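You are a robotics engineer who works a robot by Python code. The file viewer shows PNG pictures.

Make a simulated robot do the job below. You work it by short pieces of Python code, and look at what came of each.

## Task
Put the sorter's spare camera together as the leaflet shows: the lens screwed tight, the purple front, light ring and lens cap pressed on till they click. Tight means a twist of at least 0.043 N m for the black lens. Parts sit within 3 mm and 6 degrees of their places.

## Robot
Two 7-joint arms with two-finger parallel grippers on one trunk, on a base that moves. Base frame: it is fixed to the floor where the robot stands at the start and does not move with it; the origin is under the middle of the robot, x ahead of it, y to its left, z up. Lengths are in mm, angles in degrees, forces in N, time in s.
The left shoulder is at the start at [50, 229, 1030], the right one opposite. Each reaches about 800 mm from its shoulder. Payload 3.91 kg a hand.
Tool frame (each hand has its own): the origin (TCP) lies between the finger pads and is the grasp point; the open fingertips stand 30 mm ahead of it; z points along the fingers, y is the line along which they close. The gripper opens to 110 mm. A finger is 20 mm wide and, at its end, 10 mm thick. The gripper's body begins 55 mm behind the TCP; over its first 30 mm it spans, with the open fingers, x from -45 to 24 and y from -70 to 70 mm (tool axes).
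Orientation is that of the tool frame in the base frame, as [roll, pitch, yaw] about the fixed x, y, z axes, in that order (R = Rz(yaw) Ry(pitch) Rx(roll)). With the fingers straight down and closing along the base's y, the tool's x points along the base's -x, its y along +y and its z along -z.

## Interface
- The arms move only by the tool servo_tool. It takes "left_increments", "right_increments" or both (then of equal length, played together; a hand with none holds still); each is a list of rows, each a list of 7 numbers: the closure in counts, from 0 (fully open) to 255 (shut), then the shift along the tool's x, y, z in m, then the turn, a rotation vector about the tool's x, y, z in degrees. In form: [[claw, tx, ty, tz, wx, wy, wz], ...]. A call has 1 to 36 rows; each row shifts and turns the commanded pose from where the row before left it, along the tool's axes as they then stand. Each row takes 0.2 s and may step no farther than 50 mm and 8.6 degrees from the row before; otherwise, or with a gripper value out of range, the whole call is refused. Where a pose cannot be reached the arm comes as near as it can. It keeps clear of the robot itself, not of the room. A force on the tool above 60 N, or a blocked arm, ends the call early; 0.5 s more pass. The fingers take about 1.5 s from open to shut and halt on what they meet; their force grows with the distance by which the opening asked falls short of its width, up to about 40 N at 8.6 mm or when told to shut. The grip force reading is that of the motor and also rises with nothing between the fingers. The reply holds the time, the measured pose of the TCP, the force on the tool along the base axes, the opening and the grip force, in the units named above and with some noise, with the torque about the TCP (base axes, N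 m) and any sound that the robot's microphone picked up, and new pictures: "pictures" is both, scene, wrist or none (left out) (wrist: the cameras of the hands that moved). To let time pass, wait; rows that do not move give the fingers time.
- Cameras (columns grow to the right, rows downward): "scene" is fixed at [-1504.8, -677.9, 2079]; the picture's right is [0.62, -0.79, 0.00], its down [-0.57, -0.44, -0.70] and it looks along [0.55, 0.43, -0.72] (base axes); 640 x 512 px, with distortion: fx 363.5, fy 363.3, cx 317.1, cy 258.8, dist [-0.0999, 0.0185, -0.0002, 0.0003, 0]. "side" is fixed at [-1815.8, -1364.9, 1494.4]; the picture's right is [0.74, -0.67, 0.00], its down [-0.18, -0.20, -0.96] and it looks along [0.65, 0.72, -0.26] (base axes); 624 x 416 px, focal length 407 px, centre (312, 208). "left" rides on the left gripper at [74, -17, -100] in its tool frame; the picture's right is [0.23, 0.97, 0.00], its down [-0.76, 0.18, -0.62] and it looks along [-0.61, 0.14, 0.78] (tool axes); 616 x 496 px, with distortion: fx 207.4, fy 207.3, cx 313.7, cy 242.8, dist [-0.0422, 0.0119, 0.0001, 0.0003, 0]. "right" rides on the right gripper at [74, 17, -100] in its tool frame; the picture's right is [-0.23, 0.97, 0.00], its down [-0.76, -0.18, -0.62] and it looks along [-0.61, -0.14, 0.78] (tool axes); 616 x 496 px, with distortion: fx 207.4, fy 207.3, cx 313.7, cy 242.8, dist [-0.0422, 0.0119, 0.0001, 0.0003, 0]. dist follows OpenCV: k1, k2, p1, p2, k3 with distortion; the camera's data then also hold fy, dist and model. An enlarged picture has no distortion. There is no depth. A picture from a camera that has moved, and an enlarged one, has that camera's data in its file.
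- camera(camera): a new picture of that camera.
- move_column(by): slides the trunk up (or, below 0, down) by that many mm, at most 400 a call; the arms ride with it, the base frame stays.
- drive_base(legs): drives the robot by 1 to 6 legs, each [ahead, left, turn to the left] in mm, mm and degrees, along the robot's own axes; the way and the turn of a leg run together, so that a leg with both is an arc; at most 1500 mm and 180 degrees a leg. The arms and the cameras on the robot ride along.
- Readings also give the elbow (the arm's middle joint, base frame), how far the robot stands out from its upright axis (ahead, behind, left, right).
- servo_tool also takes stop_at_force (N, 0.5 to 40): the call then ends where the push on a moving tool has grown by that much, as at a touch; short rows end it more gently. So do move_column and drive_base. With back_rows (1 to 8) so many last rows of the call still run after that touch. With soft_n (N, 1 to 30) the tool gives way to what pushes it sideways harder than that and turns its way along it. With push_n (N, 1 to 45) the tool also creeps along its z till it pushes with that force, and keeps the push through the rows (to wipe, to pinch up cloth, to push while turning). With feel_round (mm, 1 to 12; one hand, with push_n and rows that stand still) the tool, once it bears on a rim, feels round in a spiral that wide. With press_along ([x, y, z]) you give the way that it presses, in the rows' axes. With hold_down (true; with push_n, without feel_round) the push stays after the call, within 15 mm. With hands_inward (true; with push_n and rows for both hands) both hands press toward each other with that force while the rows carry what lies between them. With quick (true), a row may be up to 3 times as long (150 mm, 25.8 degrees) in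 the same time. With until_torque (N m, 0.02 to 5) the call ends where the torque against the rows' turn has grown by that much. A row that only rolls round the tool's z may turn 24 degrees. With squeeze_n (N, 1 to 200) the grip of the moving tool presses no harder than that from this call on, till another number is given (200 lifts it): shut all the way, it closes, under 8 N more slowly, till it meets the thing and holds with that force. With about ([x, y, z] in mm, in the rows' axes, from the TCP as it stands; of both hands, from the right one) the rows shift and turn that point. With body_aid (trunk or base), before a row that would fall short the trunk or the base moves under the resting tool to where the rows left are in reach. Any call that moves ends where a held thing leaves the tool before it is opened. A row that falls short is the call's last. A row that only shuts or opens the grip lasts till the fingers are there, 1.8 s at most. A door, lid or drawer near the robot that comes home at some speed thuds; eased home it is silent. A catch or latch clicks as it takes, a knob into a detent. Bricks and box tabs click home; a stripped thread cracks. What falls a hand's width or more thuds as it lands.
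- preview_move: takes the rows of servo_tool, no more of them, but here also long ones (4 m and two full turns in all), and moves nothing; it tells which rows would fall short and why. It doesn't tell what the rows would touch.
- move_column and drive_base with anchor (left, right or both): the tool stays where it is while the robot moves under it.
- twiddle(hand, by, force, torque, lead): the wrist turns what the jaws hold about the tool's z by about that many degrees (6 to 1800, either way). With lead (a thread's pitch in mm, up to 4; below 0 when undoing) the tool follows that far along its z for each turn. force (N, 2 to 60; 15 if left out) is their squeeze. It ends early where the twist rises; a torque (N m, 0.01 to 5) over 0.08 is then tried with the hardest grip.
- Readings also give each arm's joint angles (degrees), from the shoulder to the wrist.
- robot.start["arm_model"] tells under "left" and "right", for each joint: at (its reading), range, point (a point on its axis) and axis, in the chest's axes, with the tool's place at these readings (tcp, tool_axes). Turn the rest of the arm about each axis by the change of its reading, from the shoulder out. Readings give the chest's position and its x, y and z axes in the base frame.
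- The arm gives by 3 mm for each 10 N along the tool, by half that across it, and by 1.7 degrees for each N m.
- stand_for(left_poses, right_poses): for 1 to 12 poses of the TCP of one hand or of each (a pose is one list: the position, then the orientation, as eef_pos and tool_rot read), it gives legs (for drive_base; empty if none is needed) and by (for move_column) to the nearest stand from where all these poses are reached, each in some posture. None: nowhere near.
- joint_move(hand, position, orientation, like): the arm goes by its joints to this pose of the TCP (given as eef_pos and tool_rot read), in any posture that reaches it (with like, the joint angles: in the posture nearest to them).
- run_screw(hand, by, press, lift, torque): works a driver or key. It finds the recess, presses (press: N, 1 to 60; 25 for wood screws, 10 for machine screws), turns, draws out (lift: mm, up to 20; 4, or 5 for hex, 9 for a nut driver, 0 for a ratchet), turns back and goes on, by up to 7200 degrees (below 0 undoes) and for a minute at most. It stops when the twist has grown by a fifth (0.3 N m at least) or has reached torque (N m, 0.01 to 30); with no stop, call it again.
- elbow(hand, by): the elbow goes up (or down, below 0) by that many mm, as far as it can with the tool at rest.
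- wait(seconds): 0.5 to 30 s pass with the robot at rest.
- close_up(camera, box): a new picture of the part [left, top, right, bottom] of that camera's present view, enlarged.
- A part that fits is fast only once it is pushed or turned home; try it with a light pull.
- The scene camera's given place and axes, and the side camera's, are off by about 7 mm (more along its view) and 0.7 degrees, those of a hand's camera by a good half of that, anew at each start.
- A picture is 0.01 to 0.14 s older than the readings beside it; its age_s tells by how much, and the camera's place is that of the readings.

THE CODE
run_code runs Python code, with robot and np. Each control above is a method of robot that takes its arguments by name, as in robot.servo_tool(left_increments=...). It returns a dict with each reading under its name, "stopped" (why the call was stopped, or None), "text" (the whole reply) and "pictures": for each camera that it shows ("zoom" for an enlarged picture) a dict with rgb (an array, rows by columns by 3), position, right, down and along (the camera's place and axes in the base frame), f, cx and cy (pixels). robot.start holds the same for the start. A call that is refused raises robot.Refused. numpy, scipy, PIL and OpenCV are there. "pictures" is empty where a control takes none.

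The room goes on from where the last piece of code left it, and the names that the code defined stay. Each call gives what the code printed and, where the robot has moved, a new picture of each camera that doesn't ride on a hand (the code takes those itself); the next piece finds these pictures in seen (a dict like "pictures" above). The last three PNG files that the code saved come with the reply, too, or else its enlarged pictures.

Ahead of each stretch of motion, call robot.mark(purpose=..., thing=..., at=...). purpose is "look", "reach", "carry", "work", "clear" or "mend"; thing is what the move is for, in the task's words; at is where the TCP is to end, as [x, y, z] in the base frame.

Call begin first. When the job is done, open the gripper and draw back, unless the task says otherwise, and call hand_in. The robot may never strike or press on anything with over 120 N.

Request:
begin()

```text
The code runs in /workdir/runs/start0.
time: 0.0
left_eef_pos: [411.1, 69.7, 1123.9]
left_tool_rot: [180.0, 0.0, 180.0]
left_ft_force: [0.3, 0.6, 0.3]
left_wrist_torque: [0.03, -0.02, 0.0]
left_gripper_width: 110.3
left_grasp_force: 0.1
left_joint angles: [118.9, 20.1, -76.4, 82.3, -63.8, 115.2, -108.6]
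left_elbow: [309.8, 317.3, 1177.2]
right_eef_pos: [468.5, -324.1, 1085.3]
right_tool_rot: [-180.0, 0.1, 179.9]
right_ft_force: [-0.2, 0.6, 0.7]
right_wrist_torque: [0.01, 0.01, 0.01]
right_gripper_width: 109.9
right_grasp_force: 0.1
right_joint angles: [121.9, 50.3, -92.3, 79.9, -72.9, 115.2, -146.9]
right_elbow: [232.8, -454.5, 1142.2]
trunk travel left (down, up): [-250.0, 253.0]
robot x, y, heading: [-1.9, 1.2, 0.1]
stands out: [515.0, 295.0, 385.0, 516.0]
chest position: [-0.3, -0.0, 1029.8]
chest axes: [[1.0, 0.0, 0.0], [0.0, 1.0, 0.0], [0.0, 0.0, 1.0]]
at 0 s; pictures: scene, side
```

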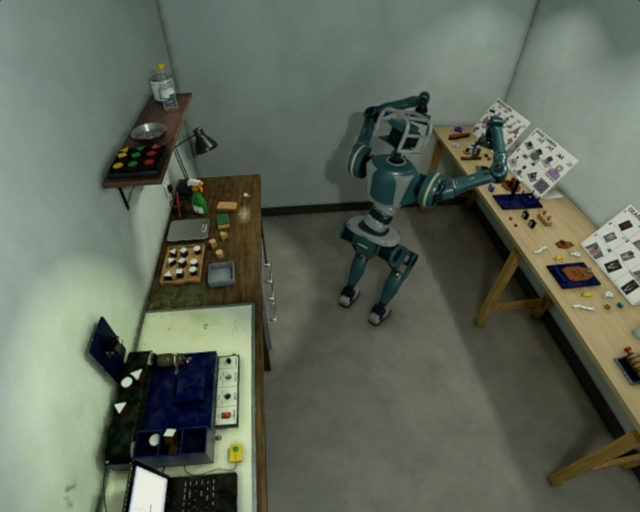

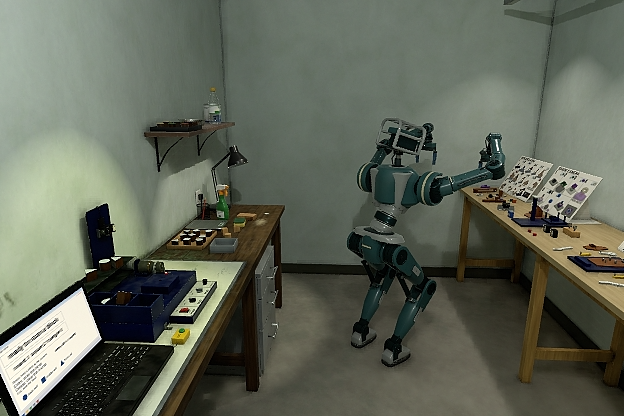

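```python
from PIL import Image
import cv2, json
def save(p,name):
    Image.fromarray(p['rgb']).save(name)
print(robot.start.keys())
r=robot.close_up(camera='scene',box=[430,90,600,240]); save(r['pictures']['zoom'],'a.png'); print(r['text'])
r=robot.close_up(camera='side',box=[460,140,624,270]); save(r['pictures']['zoom'],'b.png')
l=robot.camera(camera='left'); rr=robot.camera(camera='right')
Image.fromarray(np.hstack([l['pictures']['left']['rgb'],rr['pictures']['right']['rgb']])).save('c.png')
print({k:v for k,v in l['pictures']['left'].items() if k!='rgb'})
print(robot.start['arm_model'])
```

```text
dict_keys(['stopped', 'text', 'time', 'left_eef_pos', 'left_tool_rot', 'left_ft_force', 'left_wrist_torque', 'left_gripper_width', 'left_grasp_force', 'left_joint angles', 'left_elbow', 'right_eef_pos', 'right_tool_rot', 'right_ft_force', 'right_wrist_torque', 'right_gripper_width', 'right_grasp_force', 'right_joint angles', 'right_elbow', 'trunk travel left (down, up)', 'robot x, y, heading', 'stands out', 'chest position', 'chest axes', 'pictures', 'arm_model'])
3.12 times; it has an f, cx and cy of its own
{'position': array([ 337.4,   51.9, 1223.4]), 'right': array([-0.227 ,  0.9739, -0.0012]), 'down': array([0.7622, 0.1784, 0.6223]), 'along': array([ 0.6062,  0.1403, -0.7829]), 'f': 207.4, 'cx': 313.7, 'cy': 242.8, 'fy': 207.3, 'dist': array([-0.0422,  0.0119,  0.0001,  0.0003,  0.    ]), 'model': 'radial', 'age_s': 0.041}
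{'left': {'at': [118.89, 20.14, -76.39, 82.27, -63.77, 115.16, -108.57], 'range': [[-66.0, 170.0], [-23.0, 147.0], [-147.0, 147.0], [2.0, 144.0], [-164.0, 164.0], [-115.0, 115.0], [-172.0, 172.0]], 'point': [[50.0, 164.6, 0.0], [50.0, 229.0, 0.0], [126.4, 261.0, 42.2], [308.4, 317.5, 148.0], [351.9, 244.4, 196.8], [410.7, 69.4, 283.6], [410.7, 69.4, 228.6]], 'axis': [[0.0, -1.0, 0.0], [-0.4831, 0.0, 0.8755], [-0.822, -0.3443, -0.4536], [0.5405, -0.221, -0.8118], [-0.2883, 0.8578, -0.4254], [0.9479, 0.3185, 0.0], [-0.0001, 0.0003, 1.0]], 'slides': [False, False, False, False, False, False, False], 'tcp': [410.7, 69.4, 93.6], 'tool_axes': [[-1.0, -0.0002, -0.0001], [-0.0002, 1.0, -0.0003], [0.0001, -0.0003, -1.0]]}, 'right': {'at': [121.85, 50.27, -92.28, 79.86, -72.86, 115.16, -146.9], 'range': [[-66.0, 170.0], [-23.0, 147.0], [-147.0, 147.0], [2.0, 144.0], [-164.0, 164.0], [-115.0, 115.0], [-172.0, 172.0]], 'point': [[50.0, -164.6, 0.0], [50.0, -229.0, 0.0], [100.5, -300.5, 31.4], [231.8, -454.6, 112.0], [312.9, -424.7, 158.2], [467.7, -324.1, 245.0], [467.7, -324.1, 190.0]], 'axis': [[0.0, -1.0, 0.0], [0.5278, 0.0, -0.8494], [0.5429, -0.7691, 0.3373], [-0.5014, 0.0254, 0.8649], [0.7588, 0.4932, 0.4254], [-0.545, 0.8384, 0.0001], [0.0002, 0.0002, -1.0]], 'slides': [False, False, False, False, False, False, False], 'tcp': [467.8, -324.0, 55.0], 'tool_axes': [[-1.0, 0.0013, -0.0002], [0.0013, 1.0, 0.0002], [0.0002, 0.0002, -1.0]]}}
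at 0 s; pictures: a.png, b.png, c.png
```

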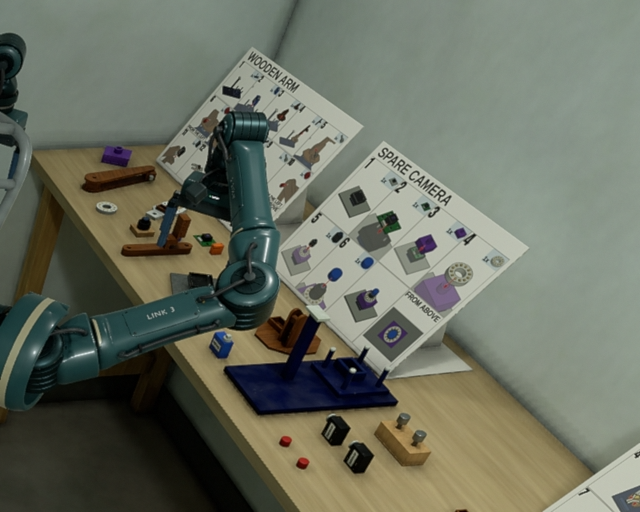

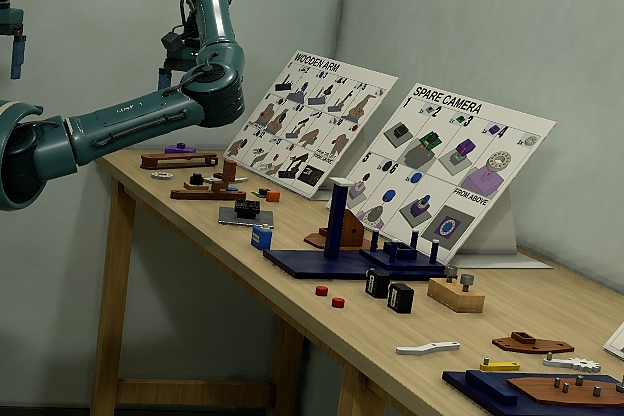

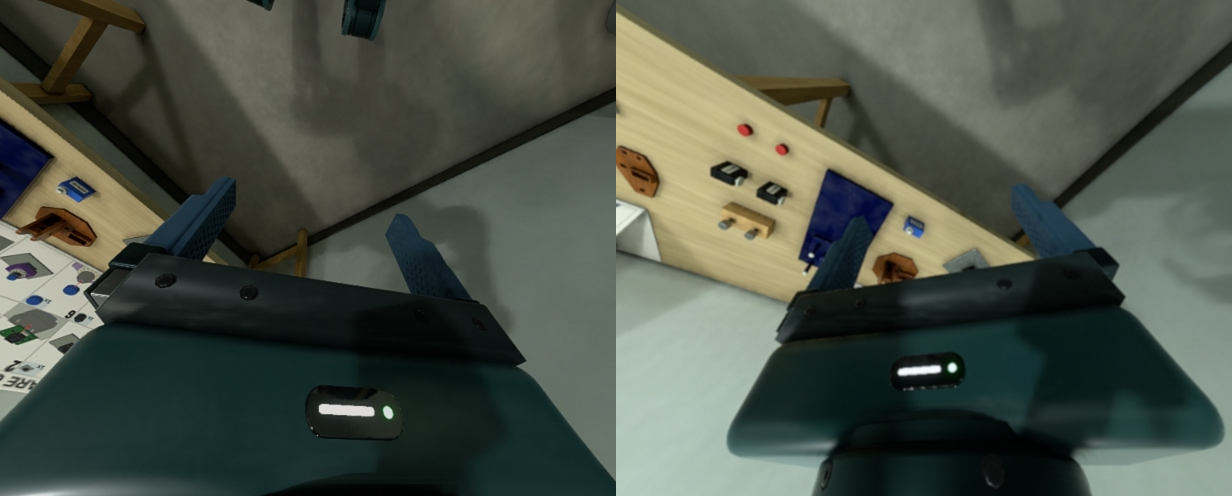

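```python
def zoom(cam,box,name=None):
    r=robot.close_up(camera=cam,box=box); p=r['pictures']['zoom']
    if name: save(p,name)
    return p
zoom('scene',[505,125,585,200],'a.png')
zoom('side',[540,158,610,222],'b.png')
zoom('side',[490,170,560,225],'c.png')
```

```text
at 0 s; pictures: a.png, b.png, c.png
```

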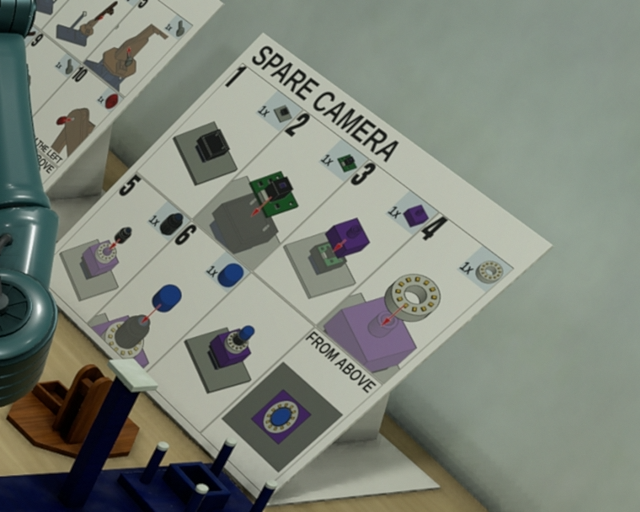

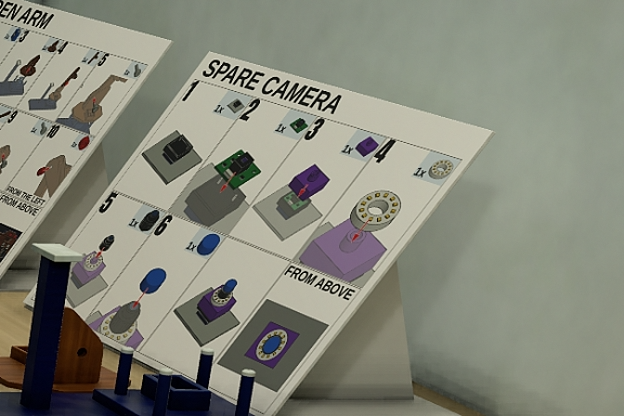

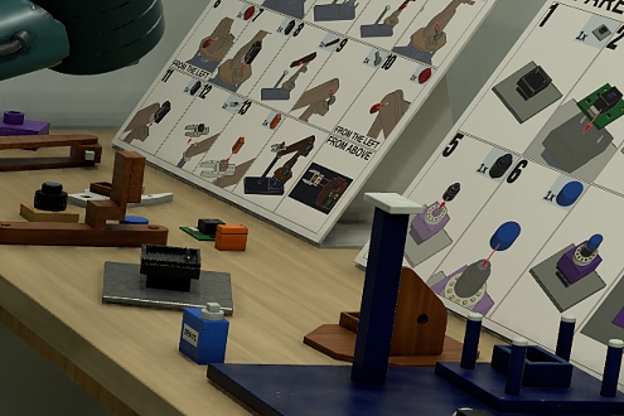

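```python
def stack(ps,name,cols=2):
    ims=[cv2.resize(p['rgb'],(640,512)) if False else p['rgb'] for p in ps]
    h=max(i.shape[0] for i in ims); w=max(i.shape[1] for i in ims)
    rows=(len(ims)+cols-1)//cols
    out=np.zeros((rows*h,cols*w,3),np.uint8)
    for k,i in enumerate(ims):
        out[(k//cols)*h:(k//cols)*h+i.shape[0],(k%cols)*w:(k%cols)*w+i.shape[1]]=i
    Image.fromarray(out).save(name)
stack([zoom('scene',[520,135,550,165]),zoom('scene',[535,145,570,175]),zoom('scene',[505,148,535,178]),zoom('scene',[520,160,555,188])],'a.png')
stack([zoom('side',[553,168,581,190]),zoom('side',[570,172,602,200]),zoom('side',[540,183,570,210]),zoom('side',[555,190,590,217])],'b.png')
stack([zoom('scene',[445,122,490,160]),zoom('scene',[460,145,505,185]),zoom('side',[470,178,515,208]),zoom('side',[495,180,540,210])],'c.png')
```

```text
at 0 s; pictures: a.png, b.png, c.png
```

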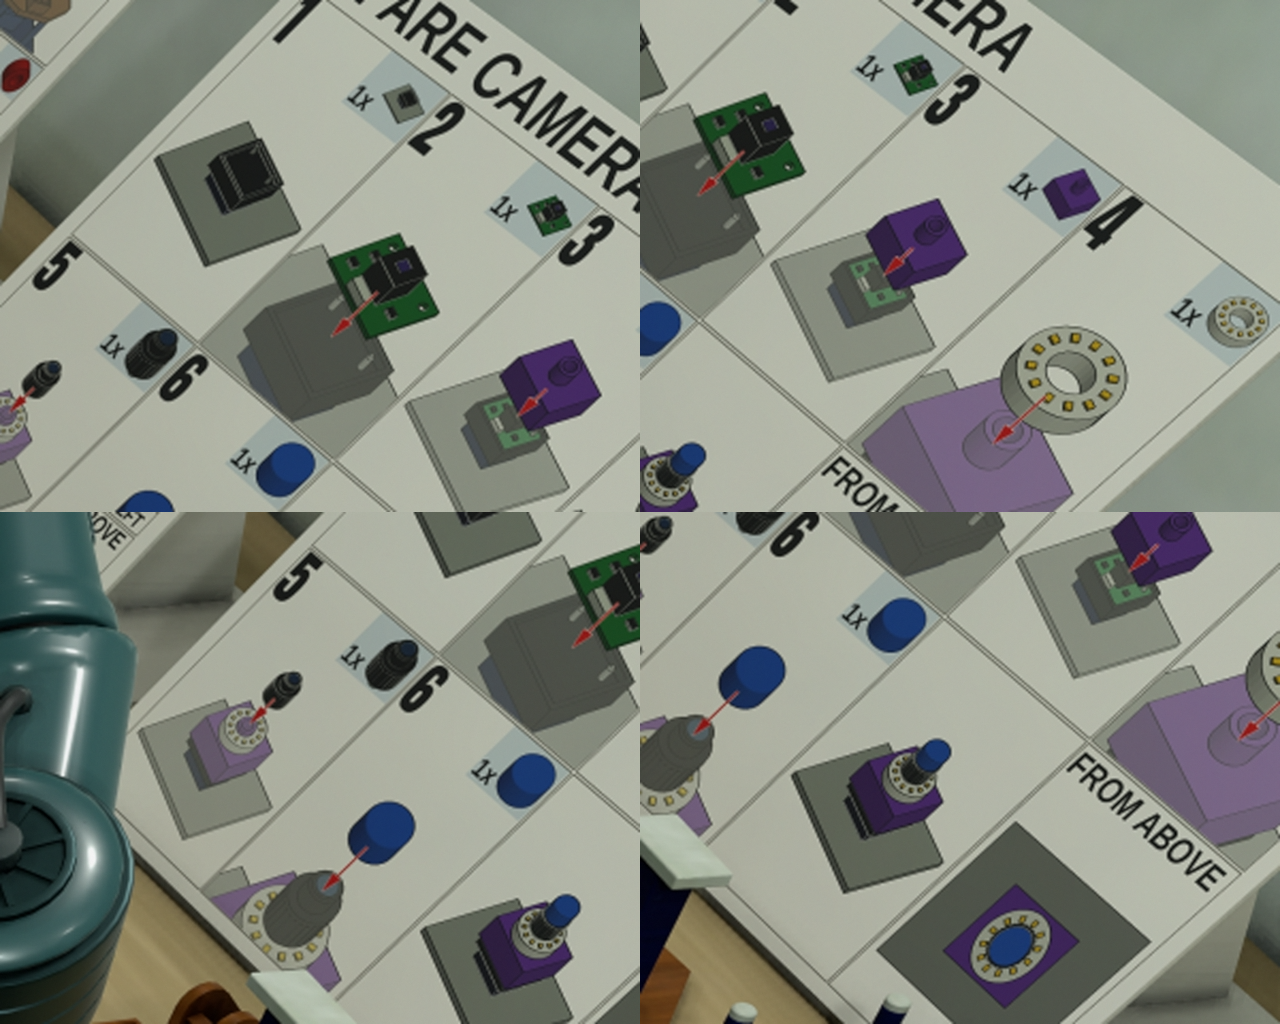

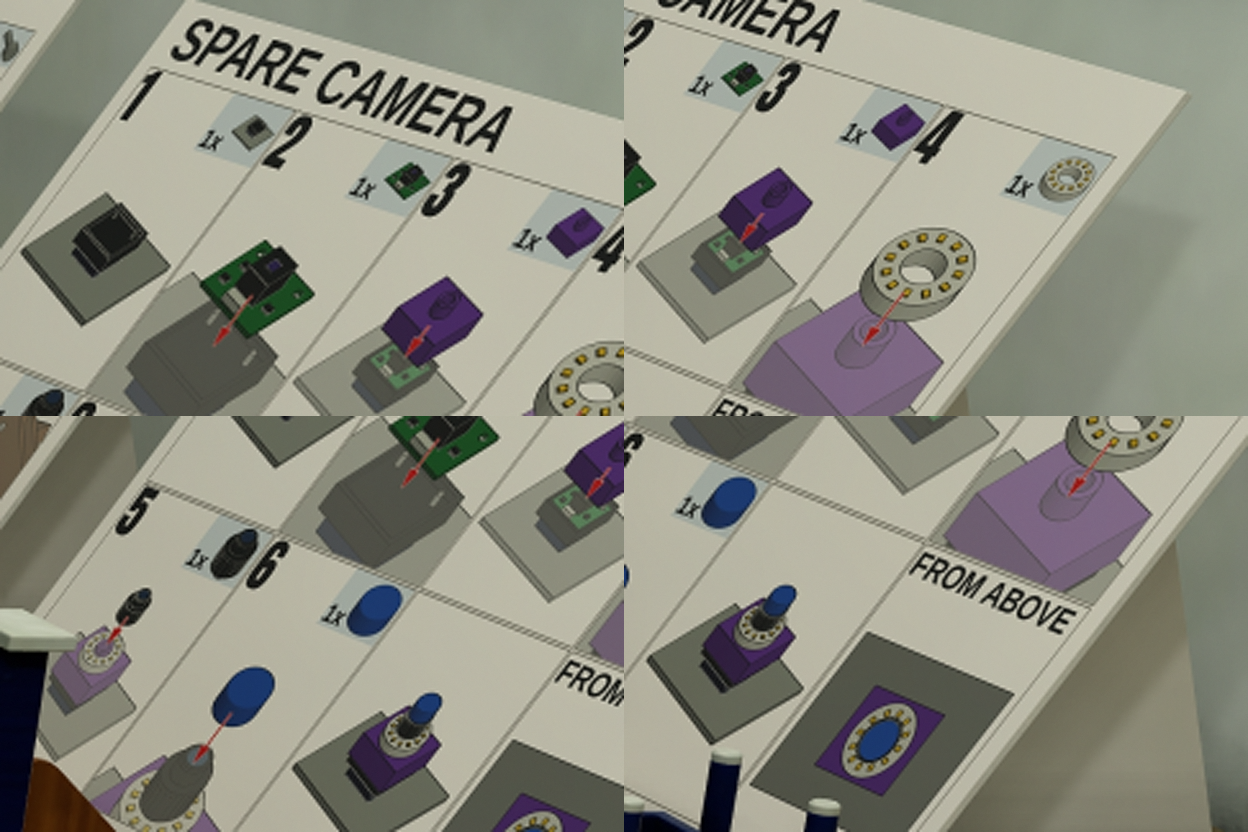

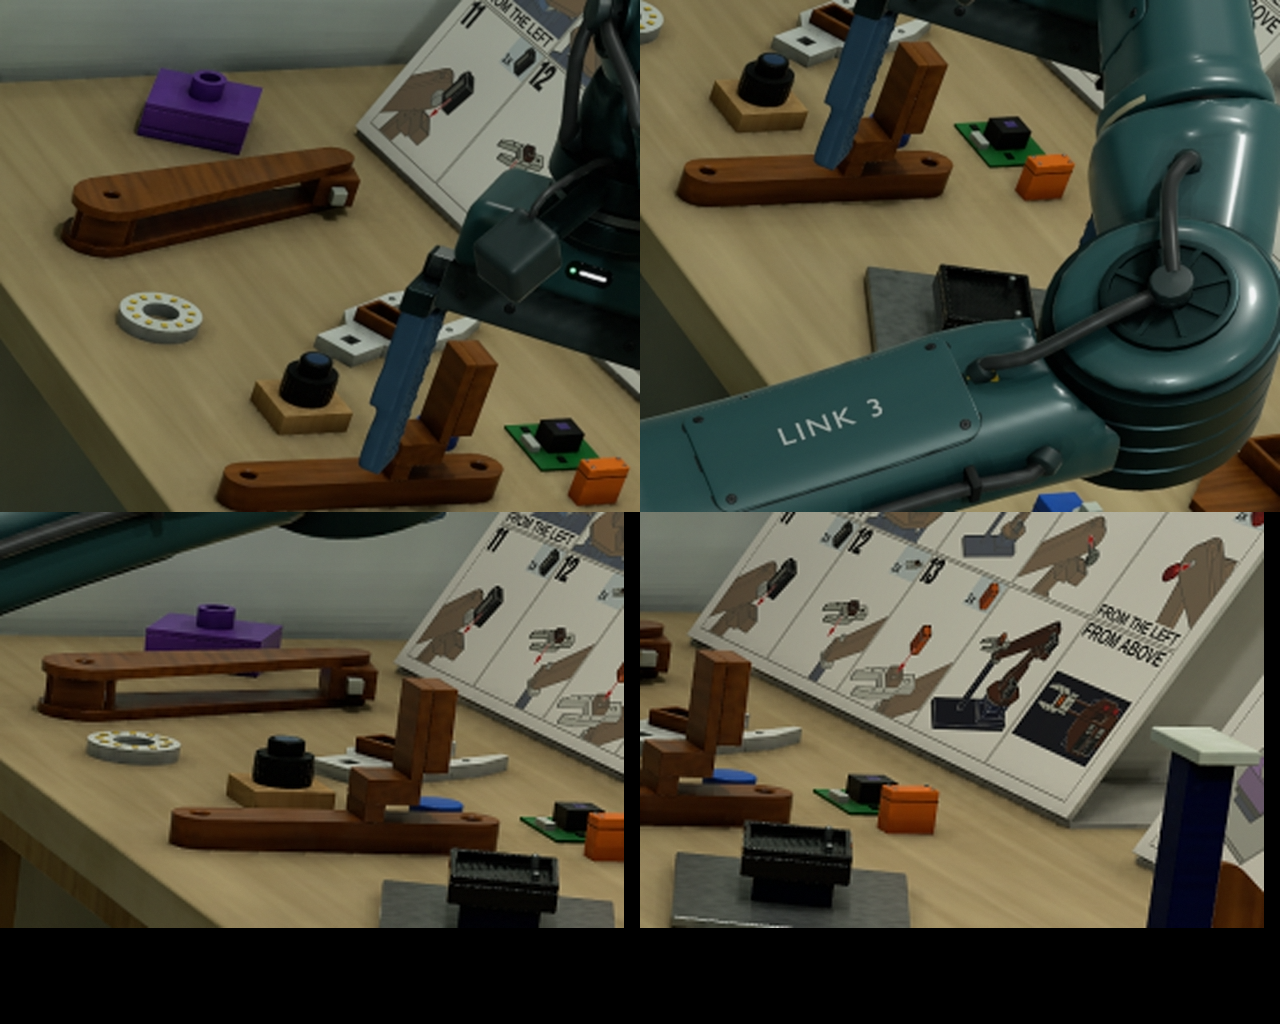

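```python
from scipy.spatial.transform import Rotation as Rot
def ray(p,u,v):
    f=p['f']; fy=p.get('fy',f)
    if 'dist' in p and p['dist'] is not None and np.any(p['dist']):
        K=np.array([[f,0,p['cx']],[0,fy,p['cy']],[0,0,1.]])
        x,y=cv2.undistortPointsIter(np.array([[[u,v]]],float),K,np.array(p['dist'],float),None,None,(3,100,1e-10))[0,0]
    else:
        x=(u-p['cx'])/f; y=(v-p['cy'])/fy
    d=np.array(p['along'])+x*np.array(p['right'])+y*np.array(p['down'])
    return np.array(p['position'],float), d/np.linalg.norm(d)
def proj(p,X):
    X=np.atleast_2d(X).astype(float)-np.array(p['position'])
    x=X@np.array(p['right']);y=X@np.array(p['down']);z=X@np.array(p['along'])
    x=x/z;y=y/z
    if 'dist' in p and p['dist'] is not None and np.any(p['dist']):
        k1,k2,p1,p2,k3=p['dist'];r2=x*x+y*y;c=1+k1*r2+k2*r2**2+k3*r2**3
        x,y=x*c+2*p1*x*y+p2*(r2+2*x*x),y*c+p1*(r2+2*y*y)+2*p2*x*y
    return np.c_[p['cx']+p['f']*x,p['cy']+p.get('fy',p['f'])*y]
def tri(*obs):
    A=np.zeros((3,3));b=np.zeros(3);R=[]
    for p,u,v in obs:
        o,d=ray(p,u,v);M=np.eye(3)-np.outer(d,d);A+=M;b+=M@o;R.append((o,M))
    X=np.linalg.solve(A,b)
    return X.round(1),[round(float(np.linalg.norm(M@(X-o))),1) for o,M in R]
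def onz(p,u,v,z):
    o,d=ray(p,u,v);return o+d*(z-o[2])/d[2]
S1=zoom('scene',[445,122,490,160]);S2=zoom('scene',[460,145,505,185]);D1=zoom('side',[470,178,515,208]);D2=zoom('side',[495,180,540,210])
print({k:v for k,v in S1.items() if k!='rgb'})
print('purple top',tri((S1,208,77),(D1,216,607-512)))
print('ring',tri((S1,160,311),(D1,133,741-512)))
print('lens top',tri((S1,316,359),(D1,286,739-512)))
print('board top',tri((S1,561,428),(D1,577,806-512)))
print('base top corner',tri((S2,935-640,266),(D2,745-640,823-512)))
print('base plate corner',tri((S2,868-640,268),(D2,677-640,853-512)))
print('orange',tri((S2,1048-640,162),(D2,909-640,789-512)))
S0=robot.camera(camera='scene')['pictures']['scene'];D0=robot.camera(camera='side')['pictures']['side']
R0=robot.camera(camera='right')['pictures']['right'];L0=robot.camera(camera='left')['pictures']['left']
S3=zoom('scene',[430,90,600,240]);D3=zoom('side',[460,140,624,270])
print('red1',tri((S3,285,440),(D3,321,288),(R0,782-616,149)))
print('red2',tri((S3,302,462),(D3,338,301),(R0,744-616,129)))
print('red1',tri((S3,285,440),(R0,782-616,149)))
print('red1',tri((S3,285,440),(D3,321,288)))
```

```text
{'position': array([-1504.8,  -677.9,  2079. ]), 'right': array([ 0.6153, -0.7883,  0.    ]), 'down': array([-0.5656, -0.4415, -0.6966]), 'along': array([ 0.5491,  0.4286, -0.7175]), 'f': 4514.8, 'cx': -1604.1, 'cy': 1763.6, 'age_s': 0.097}
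purple top (array([1340.1,   88.1,  802.3]), [19.9, 19.9])
ring (array([1081.4,    5.9,  779.6]), [18.4, 18.4])
lens top (array([1025.6, -101. ,  808.6]), [18.0, 18.0])
board top (array([1075.5, -230. ,  788.3]), [18.1, 18.1])
base top corner (array([ 862. , -258.1,  807.5]), [17.9, 17.9])
base plate corner (array([ 882.6, -220.1,  782. ]), [17.1, 17.1])
orange (array([1033.9, -265.1,  796.2]), [18.2, 18.2])
red1 (array([ 428.7, -591.8,  795.1]), [12.9, 17.9, 5.1])
red2 (array([ 384.5, -635. ,  794.5]), [12.9, 17.5, 4.8])
red1 (array([ 424.6, -584.8,  791.2]), [3.9, 3.9])
red1 (array([ 434.5, -592.7,  794.3]), [15.4, 15.4])
at 0 s; pictures: 024_zoom.png, 029_zoom.png, 030_zoom.png
```

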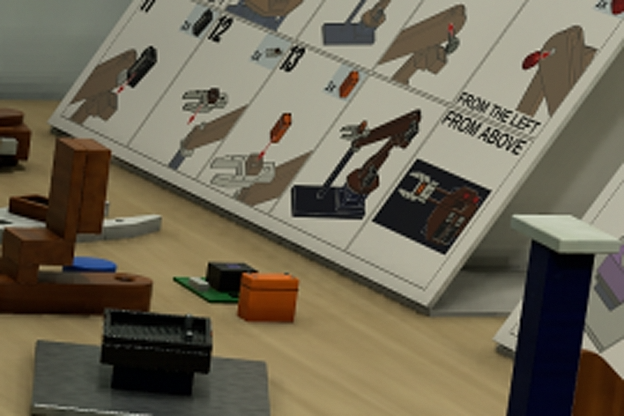

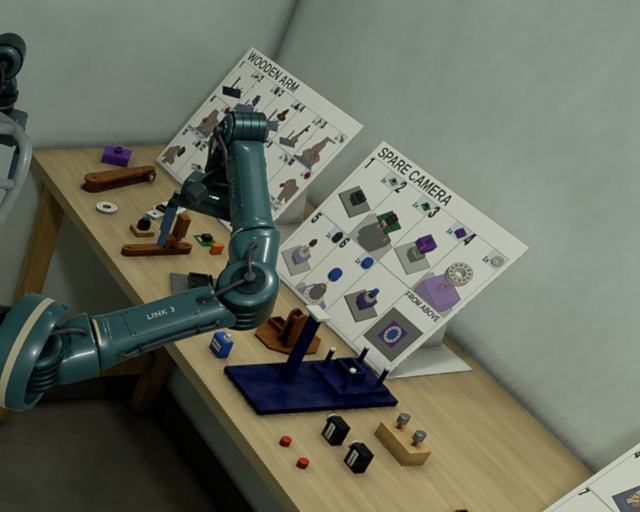

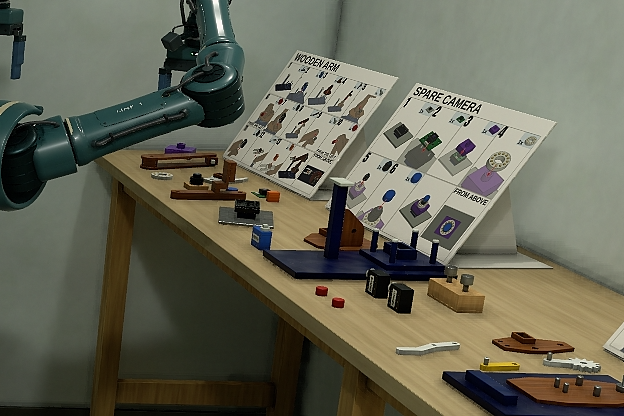

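```python
st=robot.start
def RT(rpy): return Rot.from_euler('xyz',rpy,degrees=True).as_matrix()
for h in ['left','right']:
    R=RT(st[h+'_tool_rot']);t=np.array(st[h+'_eef_pos'])
    for s in (1,-1):
        X=t+R@np.array([0,s*60,30]);print(h,s,X.round(0),proj(S0,X).round(1),proj(D0,X).round(1))
Za=zoom('scene',[460,135,505,171]);Zb=zoom('scene',[395,105,440,141]);Zc=zoom('side',[415,135,460,165]);Zd=zoom('side',[470,150,515,180])
stack([Za,Zb,Zc,Zd],'a.png')
Ze=zoom('right',[0,80,400,330],'b.png')
Zf=zoom('left',[0,130,200,330],'c.png')
```

```text
left 1 [ 411.  130. 1094.] [[409.  131.1]] [[413.8 161.1]]
left -1 [ 411.   10. 1094.] [[427.6 137.3]] [[430.2 163.3]]
right 1 [ 469. -264. 1055.] [[474.6 155. ]] [[476.3 174.4]]
right -1 [ 468. -384. 1055.] [[495.2 162.3]] [[496.6 177.3]]
at 0 s; pictures: a.png, b.png, c.png
```

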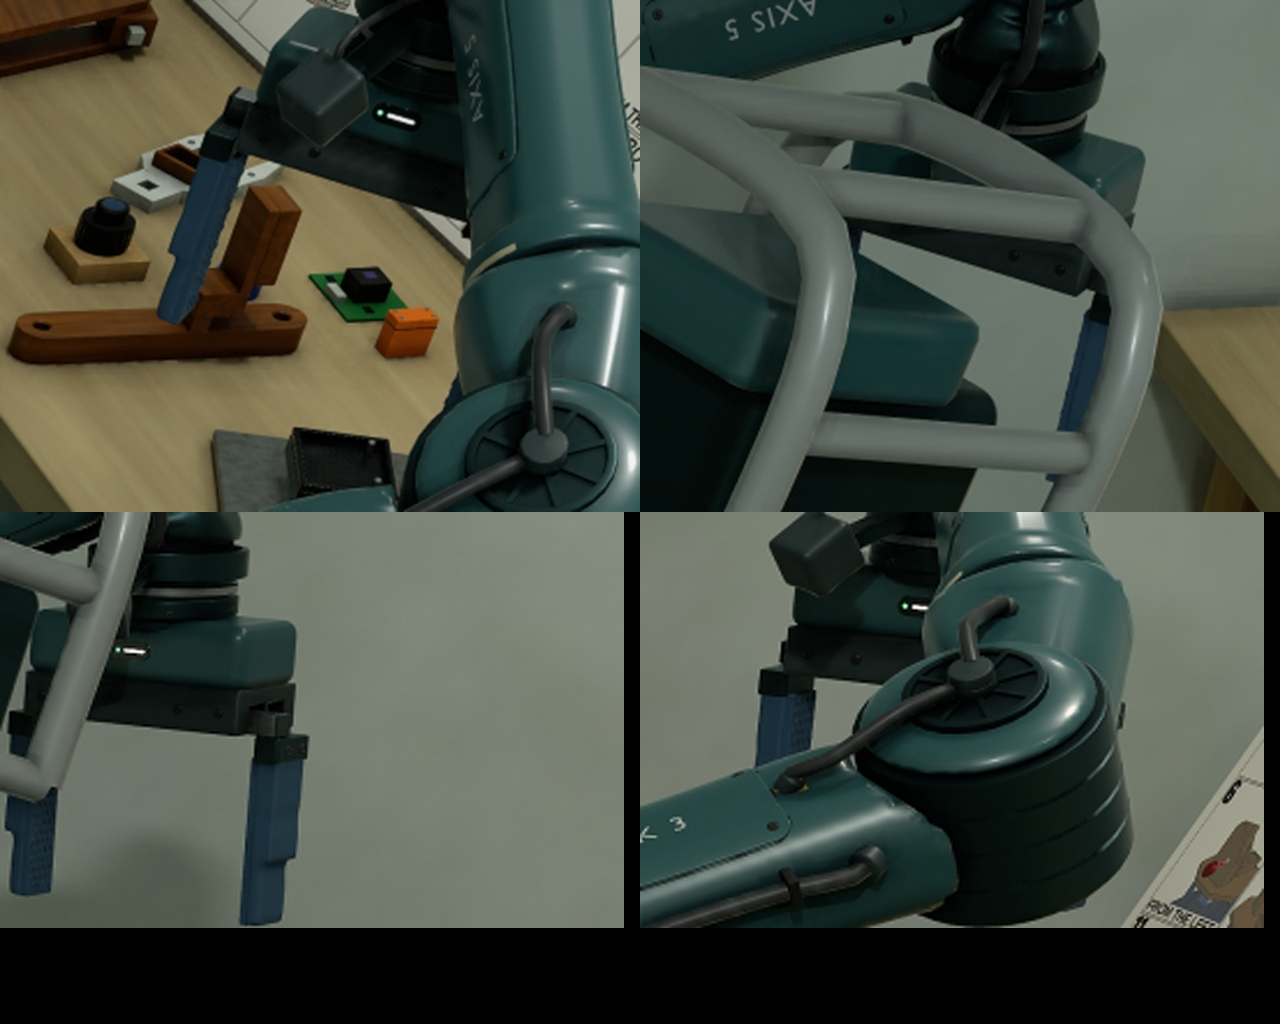

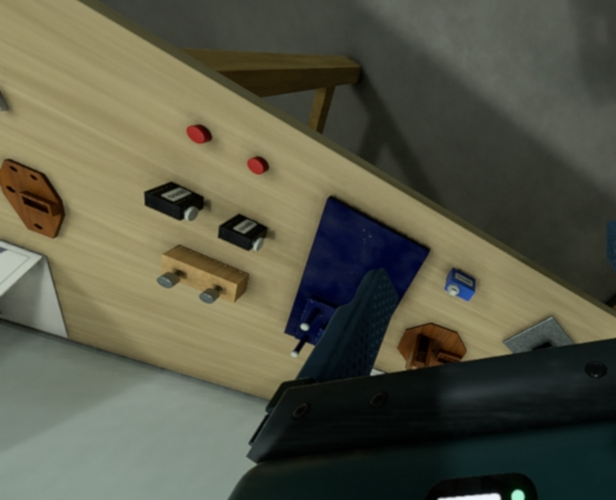

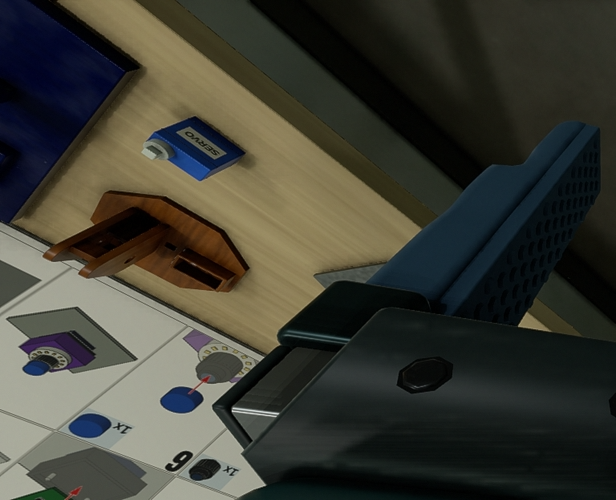

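```python
from scipy.optimize import least_squares
def adj(p,c):
    q=dict(p);R=Rot.from_rotvec(np.radians(c[3:6])).as_matrix()
    q['position']=np.array(p['position'])+c[:3]
    for k in('right','down','along'): q[k]=R@np.array(p[k])
    return q
def tip(h,s):
    return np.array(st[h+'_eef_pos'])+RT(st[h+'_tool_rot'])@np.array([0,s*60,30])
known=[('scene',Za,170,320,tip('right',1)),('side',Zc,30,894-512,tip('left',1)),('side',Zc,261,923-512,tip('left',-1))]
pts={
'purple':[('scene',S1,208,77),('side',D1,216,95)],
'ring':[('scene',S1,160,311),('side',D1,133,229)],
'lens':[('scene',S1,316,359),('side',D1,286,227)],
'board':[('scene',S1,561,428),('side',D1,577,294)],
'bcorner':[('scene',S2,295,266),('side',D2,105,311)],
'pcorner':[('scene',S2,228,268),('side',D2,37,341)],
'red1':[('scene',S3,285,440),('side',D3,321,288),('right',Ze,257,165)],
'red2':[('scene',S3,302,462),('side',D3,338,301),('right',Ze,198,133)],
'blueA':[('scene',S3,224,367),('side',D3,263,251),('right',Ze,430,249),('left',Zf,138,67)],
'blueB':[('scene',S3,259,408),('side',D3,296,274),('right',Ze,331,197)],
'bolt1':[('scene',S3,404,416),('side',D3,451,268),('right',Ze,208,297)],
'bolt2':[('scene',S3,420,434),('side',D3,467,277),('right',Ze,166,281)],
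}
cams=['scene','side','left','right'];names=list(pts)
X0=np.array([tri(*[o[1:] for o in pts[n]])[0] for n in names])
def res(x):
    C={c:x[6*i:6*i+6] for i,c in enumerate(cams)};X=x[24:].reshape(-1,3);r=[]
    for c in cams:
        s=1 if c in('scene','side') else .55
        r+=list(C[c][:3]/(6*s))+list(C[c][3:]/(.5*s))
    def e(c,p,u,v,P):
        q=adj(p,C[c]);d=np.linalg.norm(P-q['position'])
        return list((proj(q,P)[0]-[u,v])/p['f']*d/2.0)
    for c,p,u,v,P in known:r+=e(c,p,u,v,P)
    for n,P in zip(names,X):
        for c,p,u,v in pts[n]: r+=e(c,p,u,v,P)
    return np.array(r)
sol=least_squares(res,np.r_[np.zeros(24),X0.ravel()],loss='soft_l1')
CC={c:sol.x[6*i:6*i+6] for i,c in enumerate(cams)}
for c in cams:print(c,CC[c].round(2))
for n,P in zip(names,sol.x[24:].reshape(-1,3)):print(n,P.round(0))
print(res(sol.x)[24:].round(1))
```

```text
scene [ 4.9  -1.65  1.83  0.16 -0.23 -0.2 ]
side [-2.97  0.99 -1.16  0.46  0.06  0.35]
left [ 3.01 -0.14  1.55 -0.09 -0.18  0.14]
right [-0.45 -2.62  3.48 -0.3  -0.02 -0.07]
purple [1297.   81.  828.]
ring [1046.    2.  804.]
lens [ 992. -104.  831.]
board [1043. -231.  810.]
bcorner [ 834. -258.  828.]
pcorner [ 854. -220.  803.]
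red1 [ 425. -587.  807.]
red2 [ 382. -629.  805.]
blueA [ 571. -428.  809.]
blueB [ 478. -523.  808.]
bolt1 [ 553. -735.  850.]
bolt2 [ 518. -769.  849.]
[ 1.1 -0.5  0.2 -0.  -0.5  0.   0.  -0.  -0.   0.  -0.2  0.1  0.2 -0.1
 -0.1  0.   0.1 -0.1 -0.1  0.   0.1 -0.   0.4 -0.2 -0.4  0.2 -0.2  0.1
  0.2 -0.1  0.1 -1.   0.2  0.6  0.  -0.3  0.1 -0.4 -0.1  0.3 -0.  -0.1
  0.   0.5 -0.2 -0.3 -0.  -0.1 -0.1  0.3 -0.1  2.6 -0.4 -0.8 -0.1  0.7
 -0.2  0.2  0.  -0.  -0.1  0.2 -0.4 -0.3  0.3  0.2 -0.1 -0. ]
at 0 s; pictures: none, as the robot has not moved
```

```python
def ortho(p,x0,x1,y0,y1,z,s=1.0,grid=100,ang=0):
    # picture: up = +x, left = +y
    xs=np.arange(x1,x0,-1/s);ys=np.arange(y1,y0,-1/s)
    X,Y=np.meshgrid(xs,ys,indexing='ij')
    uv=proj(p,np.c_[X.ravel(),Y.ravel(),np.full(X.size,z)]).astype(np.float32)
    im=cv2.remap(p['rgb'],uv[:,0].reshape(X.shape),uv[:,1].reshape(X.shape),cv2.INTER_CUBIC)
    if grid:
        for x in np.arange(np.ceil(x0/grid)*grid,x1,grid):
            r=int((x1-x)*s);cv2.line(im,(0,r),(im.shape[1],r),(255,255,0),1);cv2.putText(im,'%d'%x,(2,r-2),0,.4,(255,255,255),1)
        for y in np.arange(np.ceil(y0/grid)*grid,y1,grid):
            c=int((y1-y)*s);cv2.line(im,(c,0),(c,im.shape[0]),(255,255,0),1);cv2.putText(im,'%d'%y,(c+2,12),0,.4,(255,255,255),1)
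    return im
Sb=adj(zoom('scene',[425,95,555,215]),CC['scene'])
Image.fromarray(ortho(Sb,400,1600,-700,400,797,0.9)).save('a.png')
print('table corner',onz(adj(S3,CC['scene']),32,151,797), 'edge',onz(adj(S3,CC['scene']),315,505,797))
# leaflet rectification
Lf=zoom('scene',[498,125,585,200]);save(Lf,'b.png')
Lg=zoom('side',[535,158,612,230]);save(Lg,'c.png')
```

```text
table corner [1217.53998733  263.82318922  797.        ] edge [ 290.14236009 -680.00614781  797.        ]
at 0 s; pictures: a.png, b.png, c.png
```

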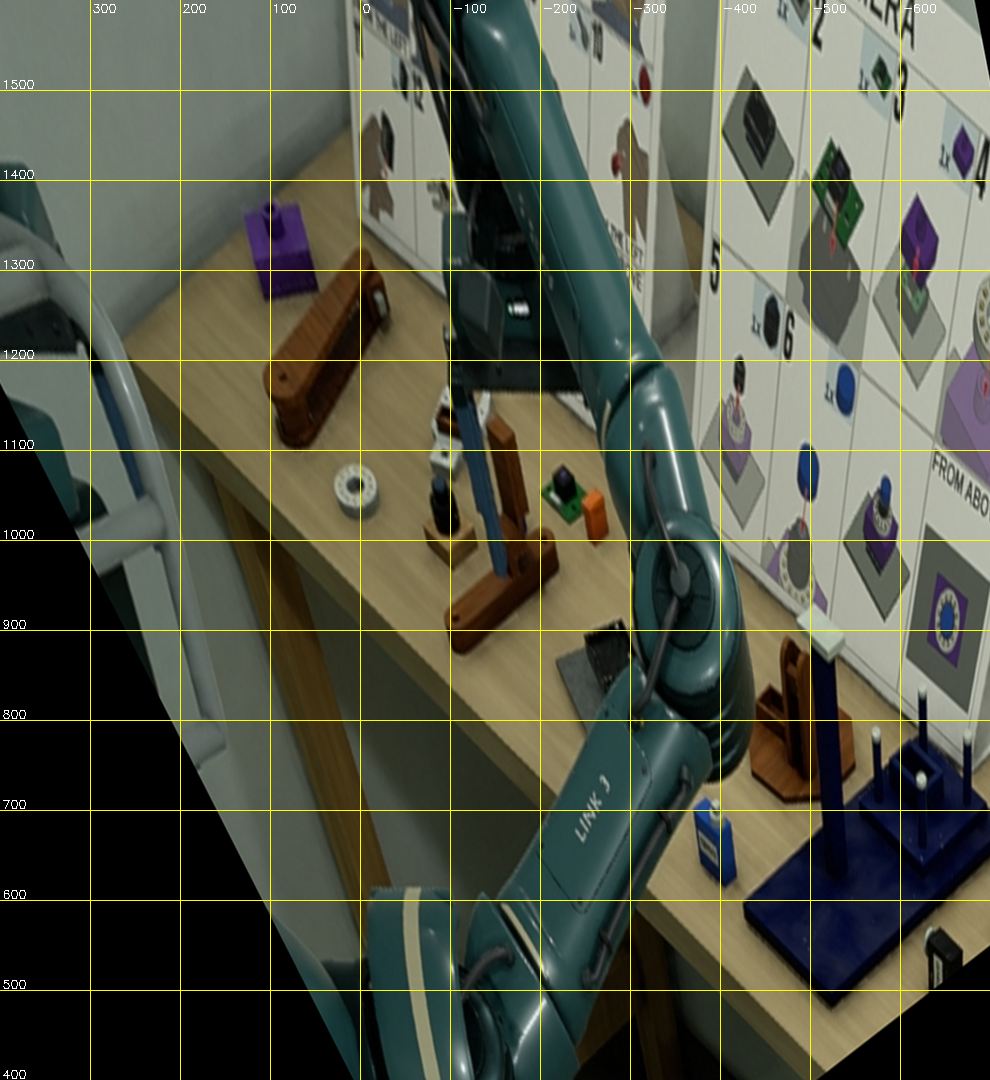

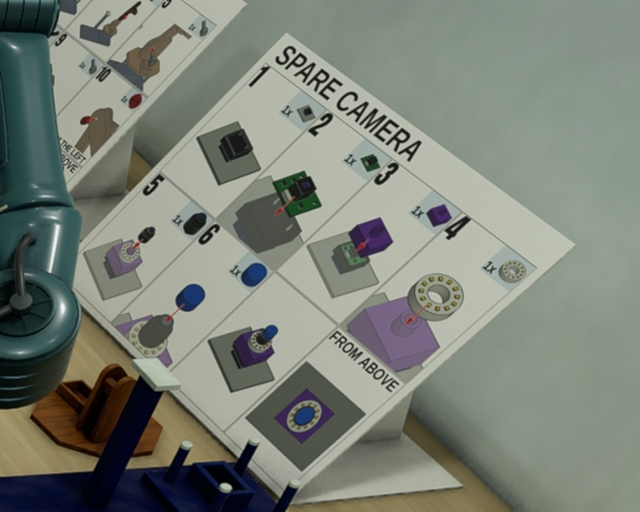

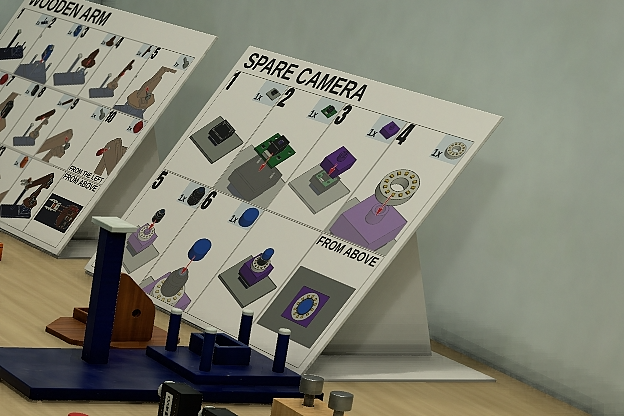

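```python
Lfa=adj(Lf,CC['scene']);Lga=adj(Lg,CC['side'])
TL=tri((Lfa,286,33),(Lga,249,46));TR=tri((Lfa,573,245),(Lga,501,116));BR=tri((Lfa,290,500),(Lga,292,385))
print(TL,TR,BR)
TL,TR,BR=TL[0],TR[0],BR[0]
ex=(TR-TL);W=np.linalg.norm(ex);ex/=W;ey=BR-TR;ey-=ex*(ey@ex);H=np.linalg.norm(ey);ey/=H;print(W,H,ex,ey)
def leaf(cam,u0,u1,v0,v1,s):
    U,V=np.meshgrid(np.arange(u0,u1,1/s),np.arange(v0,v1,1/s))
    P=TL+U.reshape(-1,1)*ex+V.reshape(-1,1)*ey
    base=S0 if cam=='scene' else D0
    uv=proj(adj(base,CC[cam]),P);box=[int(uv[:,0].min())-1,int(uv[:,1].min())-1,int(uv[:,0].max())+2,int(uv[:,1].max())+2]
    p=adj(zoom(cam,box),CC[cam]);uv=proj(p,P).astype(np.float32)
    return cv2.remap(p['rgb'],uv[:,0].reshape(U.shape),uv[:,1].reshape(U.shape),cv2.INTER_CUBIC)
Image.fromarray(leaf('scene',0,W,0,H,3)).save('a.png')
Image.fromarray(np.hstack([leaf('scene',0,W/2,30,H*.58,4),leaf('side',0,W/2,30,H*.58,4)])).save('b.png')
```

```text
(array([1128.6, -468.4, 1061.7]), [0.6, 0.6]) (array([ 842.7, -777.9, 1061.6]), [0.3, 0.3]) (array([ 744.7, -673.8,  794. ]), [7.1, 7.1])
421.3419869891914 303.23659554063835 [-6.78546190e-01 -7.34557698e-01 -2.37336898e-04] [-0.34534738  0.31929907 -0.88248699]
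at 0 s; pictures: a.png, b.png
```

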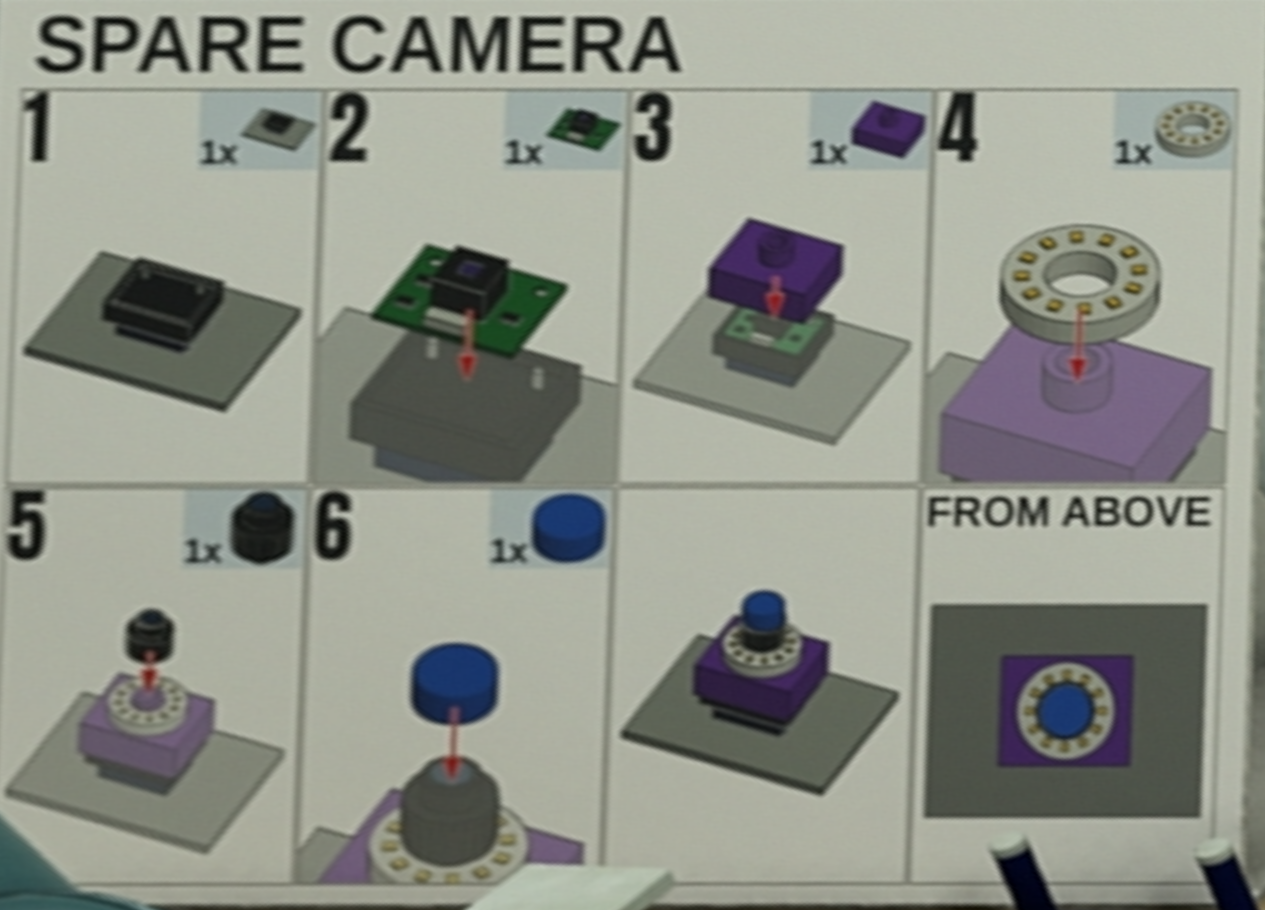

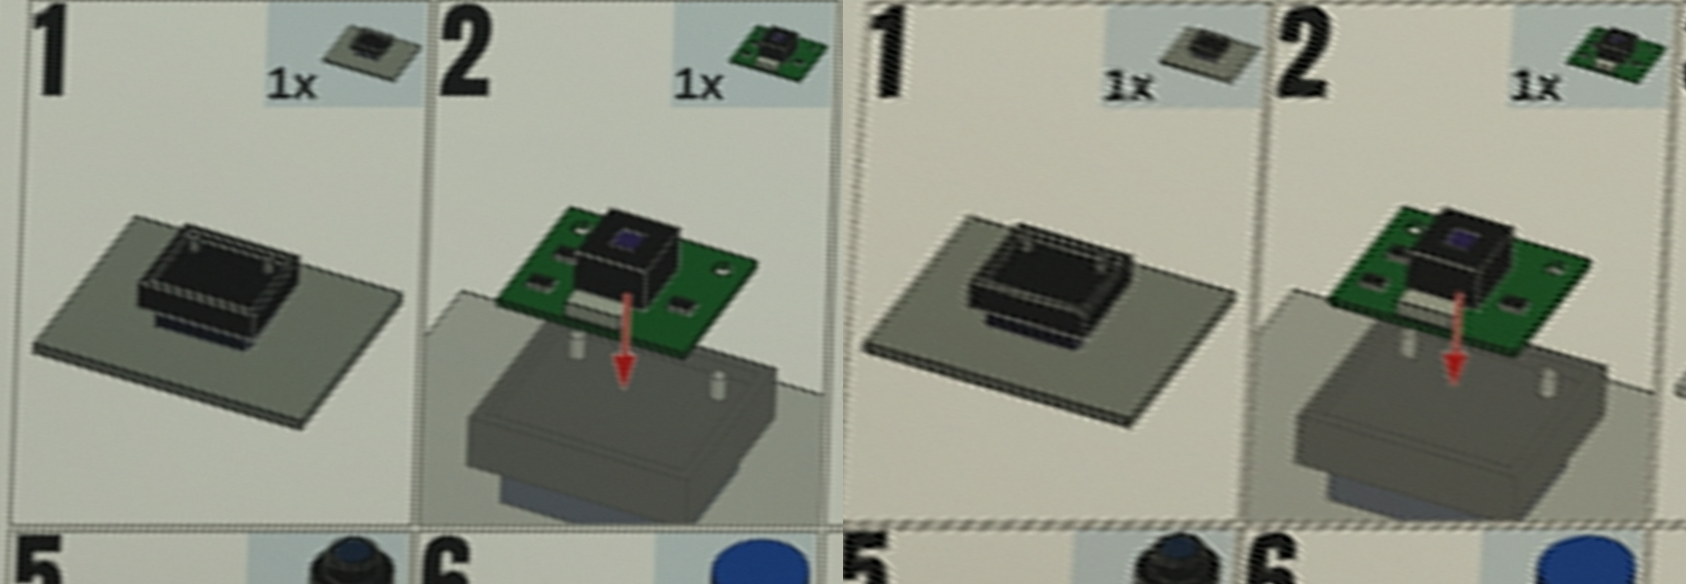

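```python
S0a=adj(S0,CC['scene']);D0a=adj(D0,CC['side'])
th=np.radians(45.5);U=np.array([np.cos(th),np.sin(th),0]);N=np.array([np.sin(th),-np.cos(th),0])
def un(P): return np.array([P@U,P@N,P[2]]).round(0)
Zw=adj(zoom('scene',[250,150,450,310],'a.png'),CC['scene'])
Zv=adj(zoom('scene',[470,155,505,185]),CC['scene'])
Sa=adj(S1,CC['scene']);Sb2=adj(S2,CC['scene'])
print('wall',[un(onz(S0a,u,v,0)) for u,v in[(265,216),(340,211),(418,207)]])
print('purple top corners',[un(onz(Sa,u,v,820)) for u,v in[(159,69),(263,88),(249,123),(141,104)]])
print('board corners',[un(onz(Sb2,u-640,v,799)) for u,v in[(954,123),(992,166),(1020,120)]])
print('plate',[un(onz(Sb2,u-640,v,803)) for u,v in[(868,268),(875,345),(932,276),(1048,291)]])
print('tray',[un(onz(Sb2,u-640,v,828)) for u,v in[(935,266),(1029,274),(1033,315),(944,305)]])
AM=robot.start['arm_model']
def fk(h,q):
    m=AM[h];R=np.eye(3);t=np.zeros(3);P=[]
    for i in range(7):
        a=np.array(m['axis'][i]);a=a/np.linalg.norm(a);p=np.array(m['point'][i])
        P.append(R@p+t)
        Ri=Rot.from_rotvec(a*np.radians(q[i]-m['at'][i])).as_matrix()
        t=R@(p-Ri@p)+t;R=R@Ri
    return R@np.array(m['tcp'])+t, R@np.array(m['tool_axes']).T, P
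def ik(h,pos,R,q0):
    rg=np.array(AM[h]['range'])
    def r(q):
        p,RR,_=fk(h,q)
        return np.r_[p-pos,Rot.from_matrix(RR@R.T).as_rotvec()*300,(q-q0)*0.01]
    s=least_squares(r,np.clip(q0,rg[:,0]+.1,rg[:,1]-.1),bounds=(rg[:,0],rg[:,1]));return s.x,np.linalg.norm(s.fun[:6])
for up in (100,170,240):
  print(up)
  for nm,(u,n,z,yaw) in dict(base=(379,792,850,0),baseH=(379,792,950,0),board=(566,906,830,0),boardH=(566,906,980,0),pur=(967,868,830,0),ring=(735,744,828,0)).items():
    pos=np.array([n-353,u-480,z-1030-up]);q,e=ik('left',pos,RT([180,0,180+yaw]),np.array(AM['left']['at']))
    print('  ',nm,q.round(0),round(e,1),fk('left',q)[2][3].round(0))
```

```text
wall [array([1090., -715.,    0.]), array([1070.,  -26.,    0.]), array([1036.,  716.,    0.])]
purple top corners [array([998., 852., 820.]), array([965., 905., 820.]), array([922., 877., 820.]), array([955., 822., 820.])]
board corners [array([593., 889., 799.]), array([544., 888., 799.]), array([591., 929., 799.])]
plate [array([442., 764., 803.]), array([366., 733., 803.]), array([429., 796., 803.]), array([406., 852., 803.])]
tray [array([400., 775., 828.]), array([385., 822., 828.]), array([346., 804., 828.]), array([362., 761., 828.])]
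100
   base [  85.   -5. -100.   72.  -92.   79. -103.] 0.0 [355. 182. -33.]
   baseH [  94.   -4.  -94.   74.  -85.   87. -102.] 0.0 [357. 188.  23.]
   board [  83.   16.  -99.   66.  -92.   77. -130.] 0.0 [350. 297. -42.]
   boardH [  96.   18.  -92.   69.  -85.   92. -129.] 0.0 [349. 307.  30.]
   pur [  80.   60.  -96.   66.  -90.   74. -172.] 12.9 [218. 488. -31.]
   ring [  83.   60. -103.  115. -102.   74. -122.] 0.0 [220. 487. -26.]
170
   base [  77.   -7. -104.   66.  -97.   73. -105.] 0.0 [347. 171. -72.]
   baseH [  88.   -5.  -98.   73.  -90.   82. -102.] 0.0 [357. 185. -16.]
   board [  76.   13. -102.   58.  -94.   70. -133.] 0.0 [346. 279. -78.]
   boardH [  90.   18.  -95.   70.  -88.   85. -129.] 0.0 [351. 307.  -3.]
   pur [  73.   56.  -98.   62.  -90.   65. -172.] 19.3 [229. 476. -57.]
   ring [  75.   56. -107.  109. -108.   66. -122.] 0.0 [232. 475. -53.]
240
   base [  69.  -11. -108.   55.  -99.   67. -109.] 0.0 [ 330.  153. -111.]
   baseH [  80.   -6. -103.   69.  -95.   76. -104.] 0.0 [351. 177. -55.]
   board [  69.    7. -103.   45.  -94.   64. -139.] 0.0 [ 337.  248. -117.]
   boardH [  83.   17.  -99.   66.  -92.   78. -130.] 0.0 [350. 299. -37.]
   pur [  66.   51.  -99.   55.  -90.   57. -172.] 29.9 [240. 458. -89.]
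   ring [  68.   51. -109.   99. -113.   58. -122.] 0.0 [243. 457. -85.]
at 0 s; pictures: a.png
```

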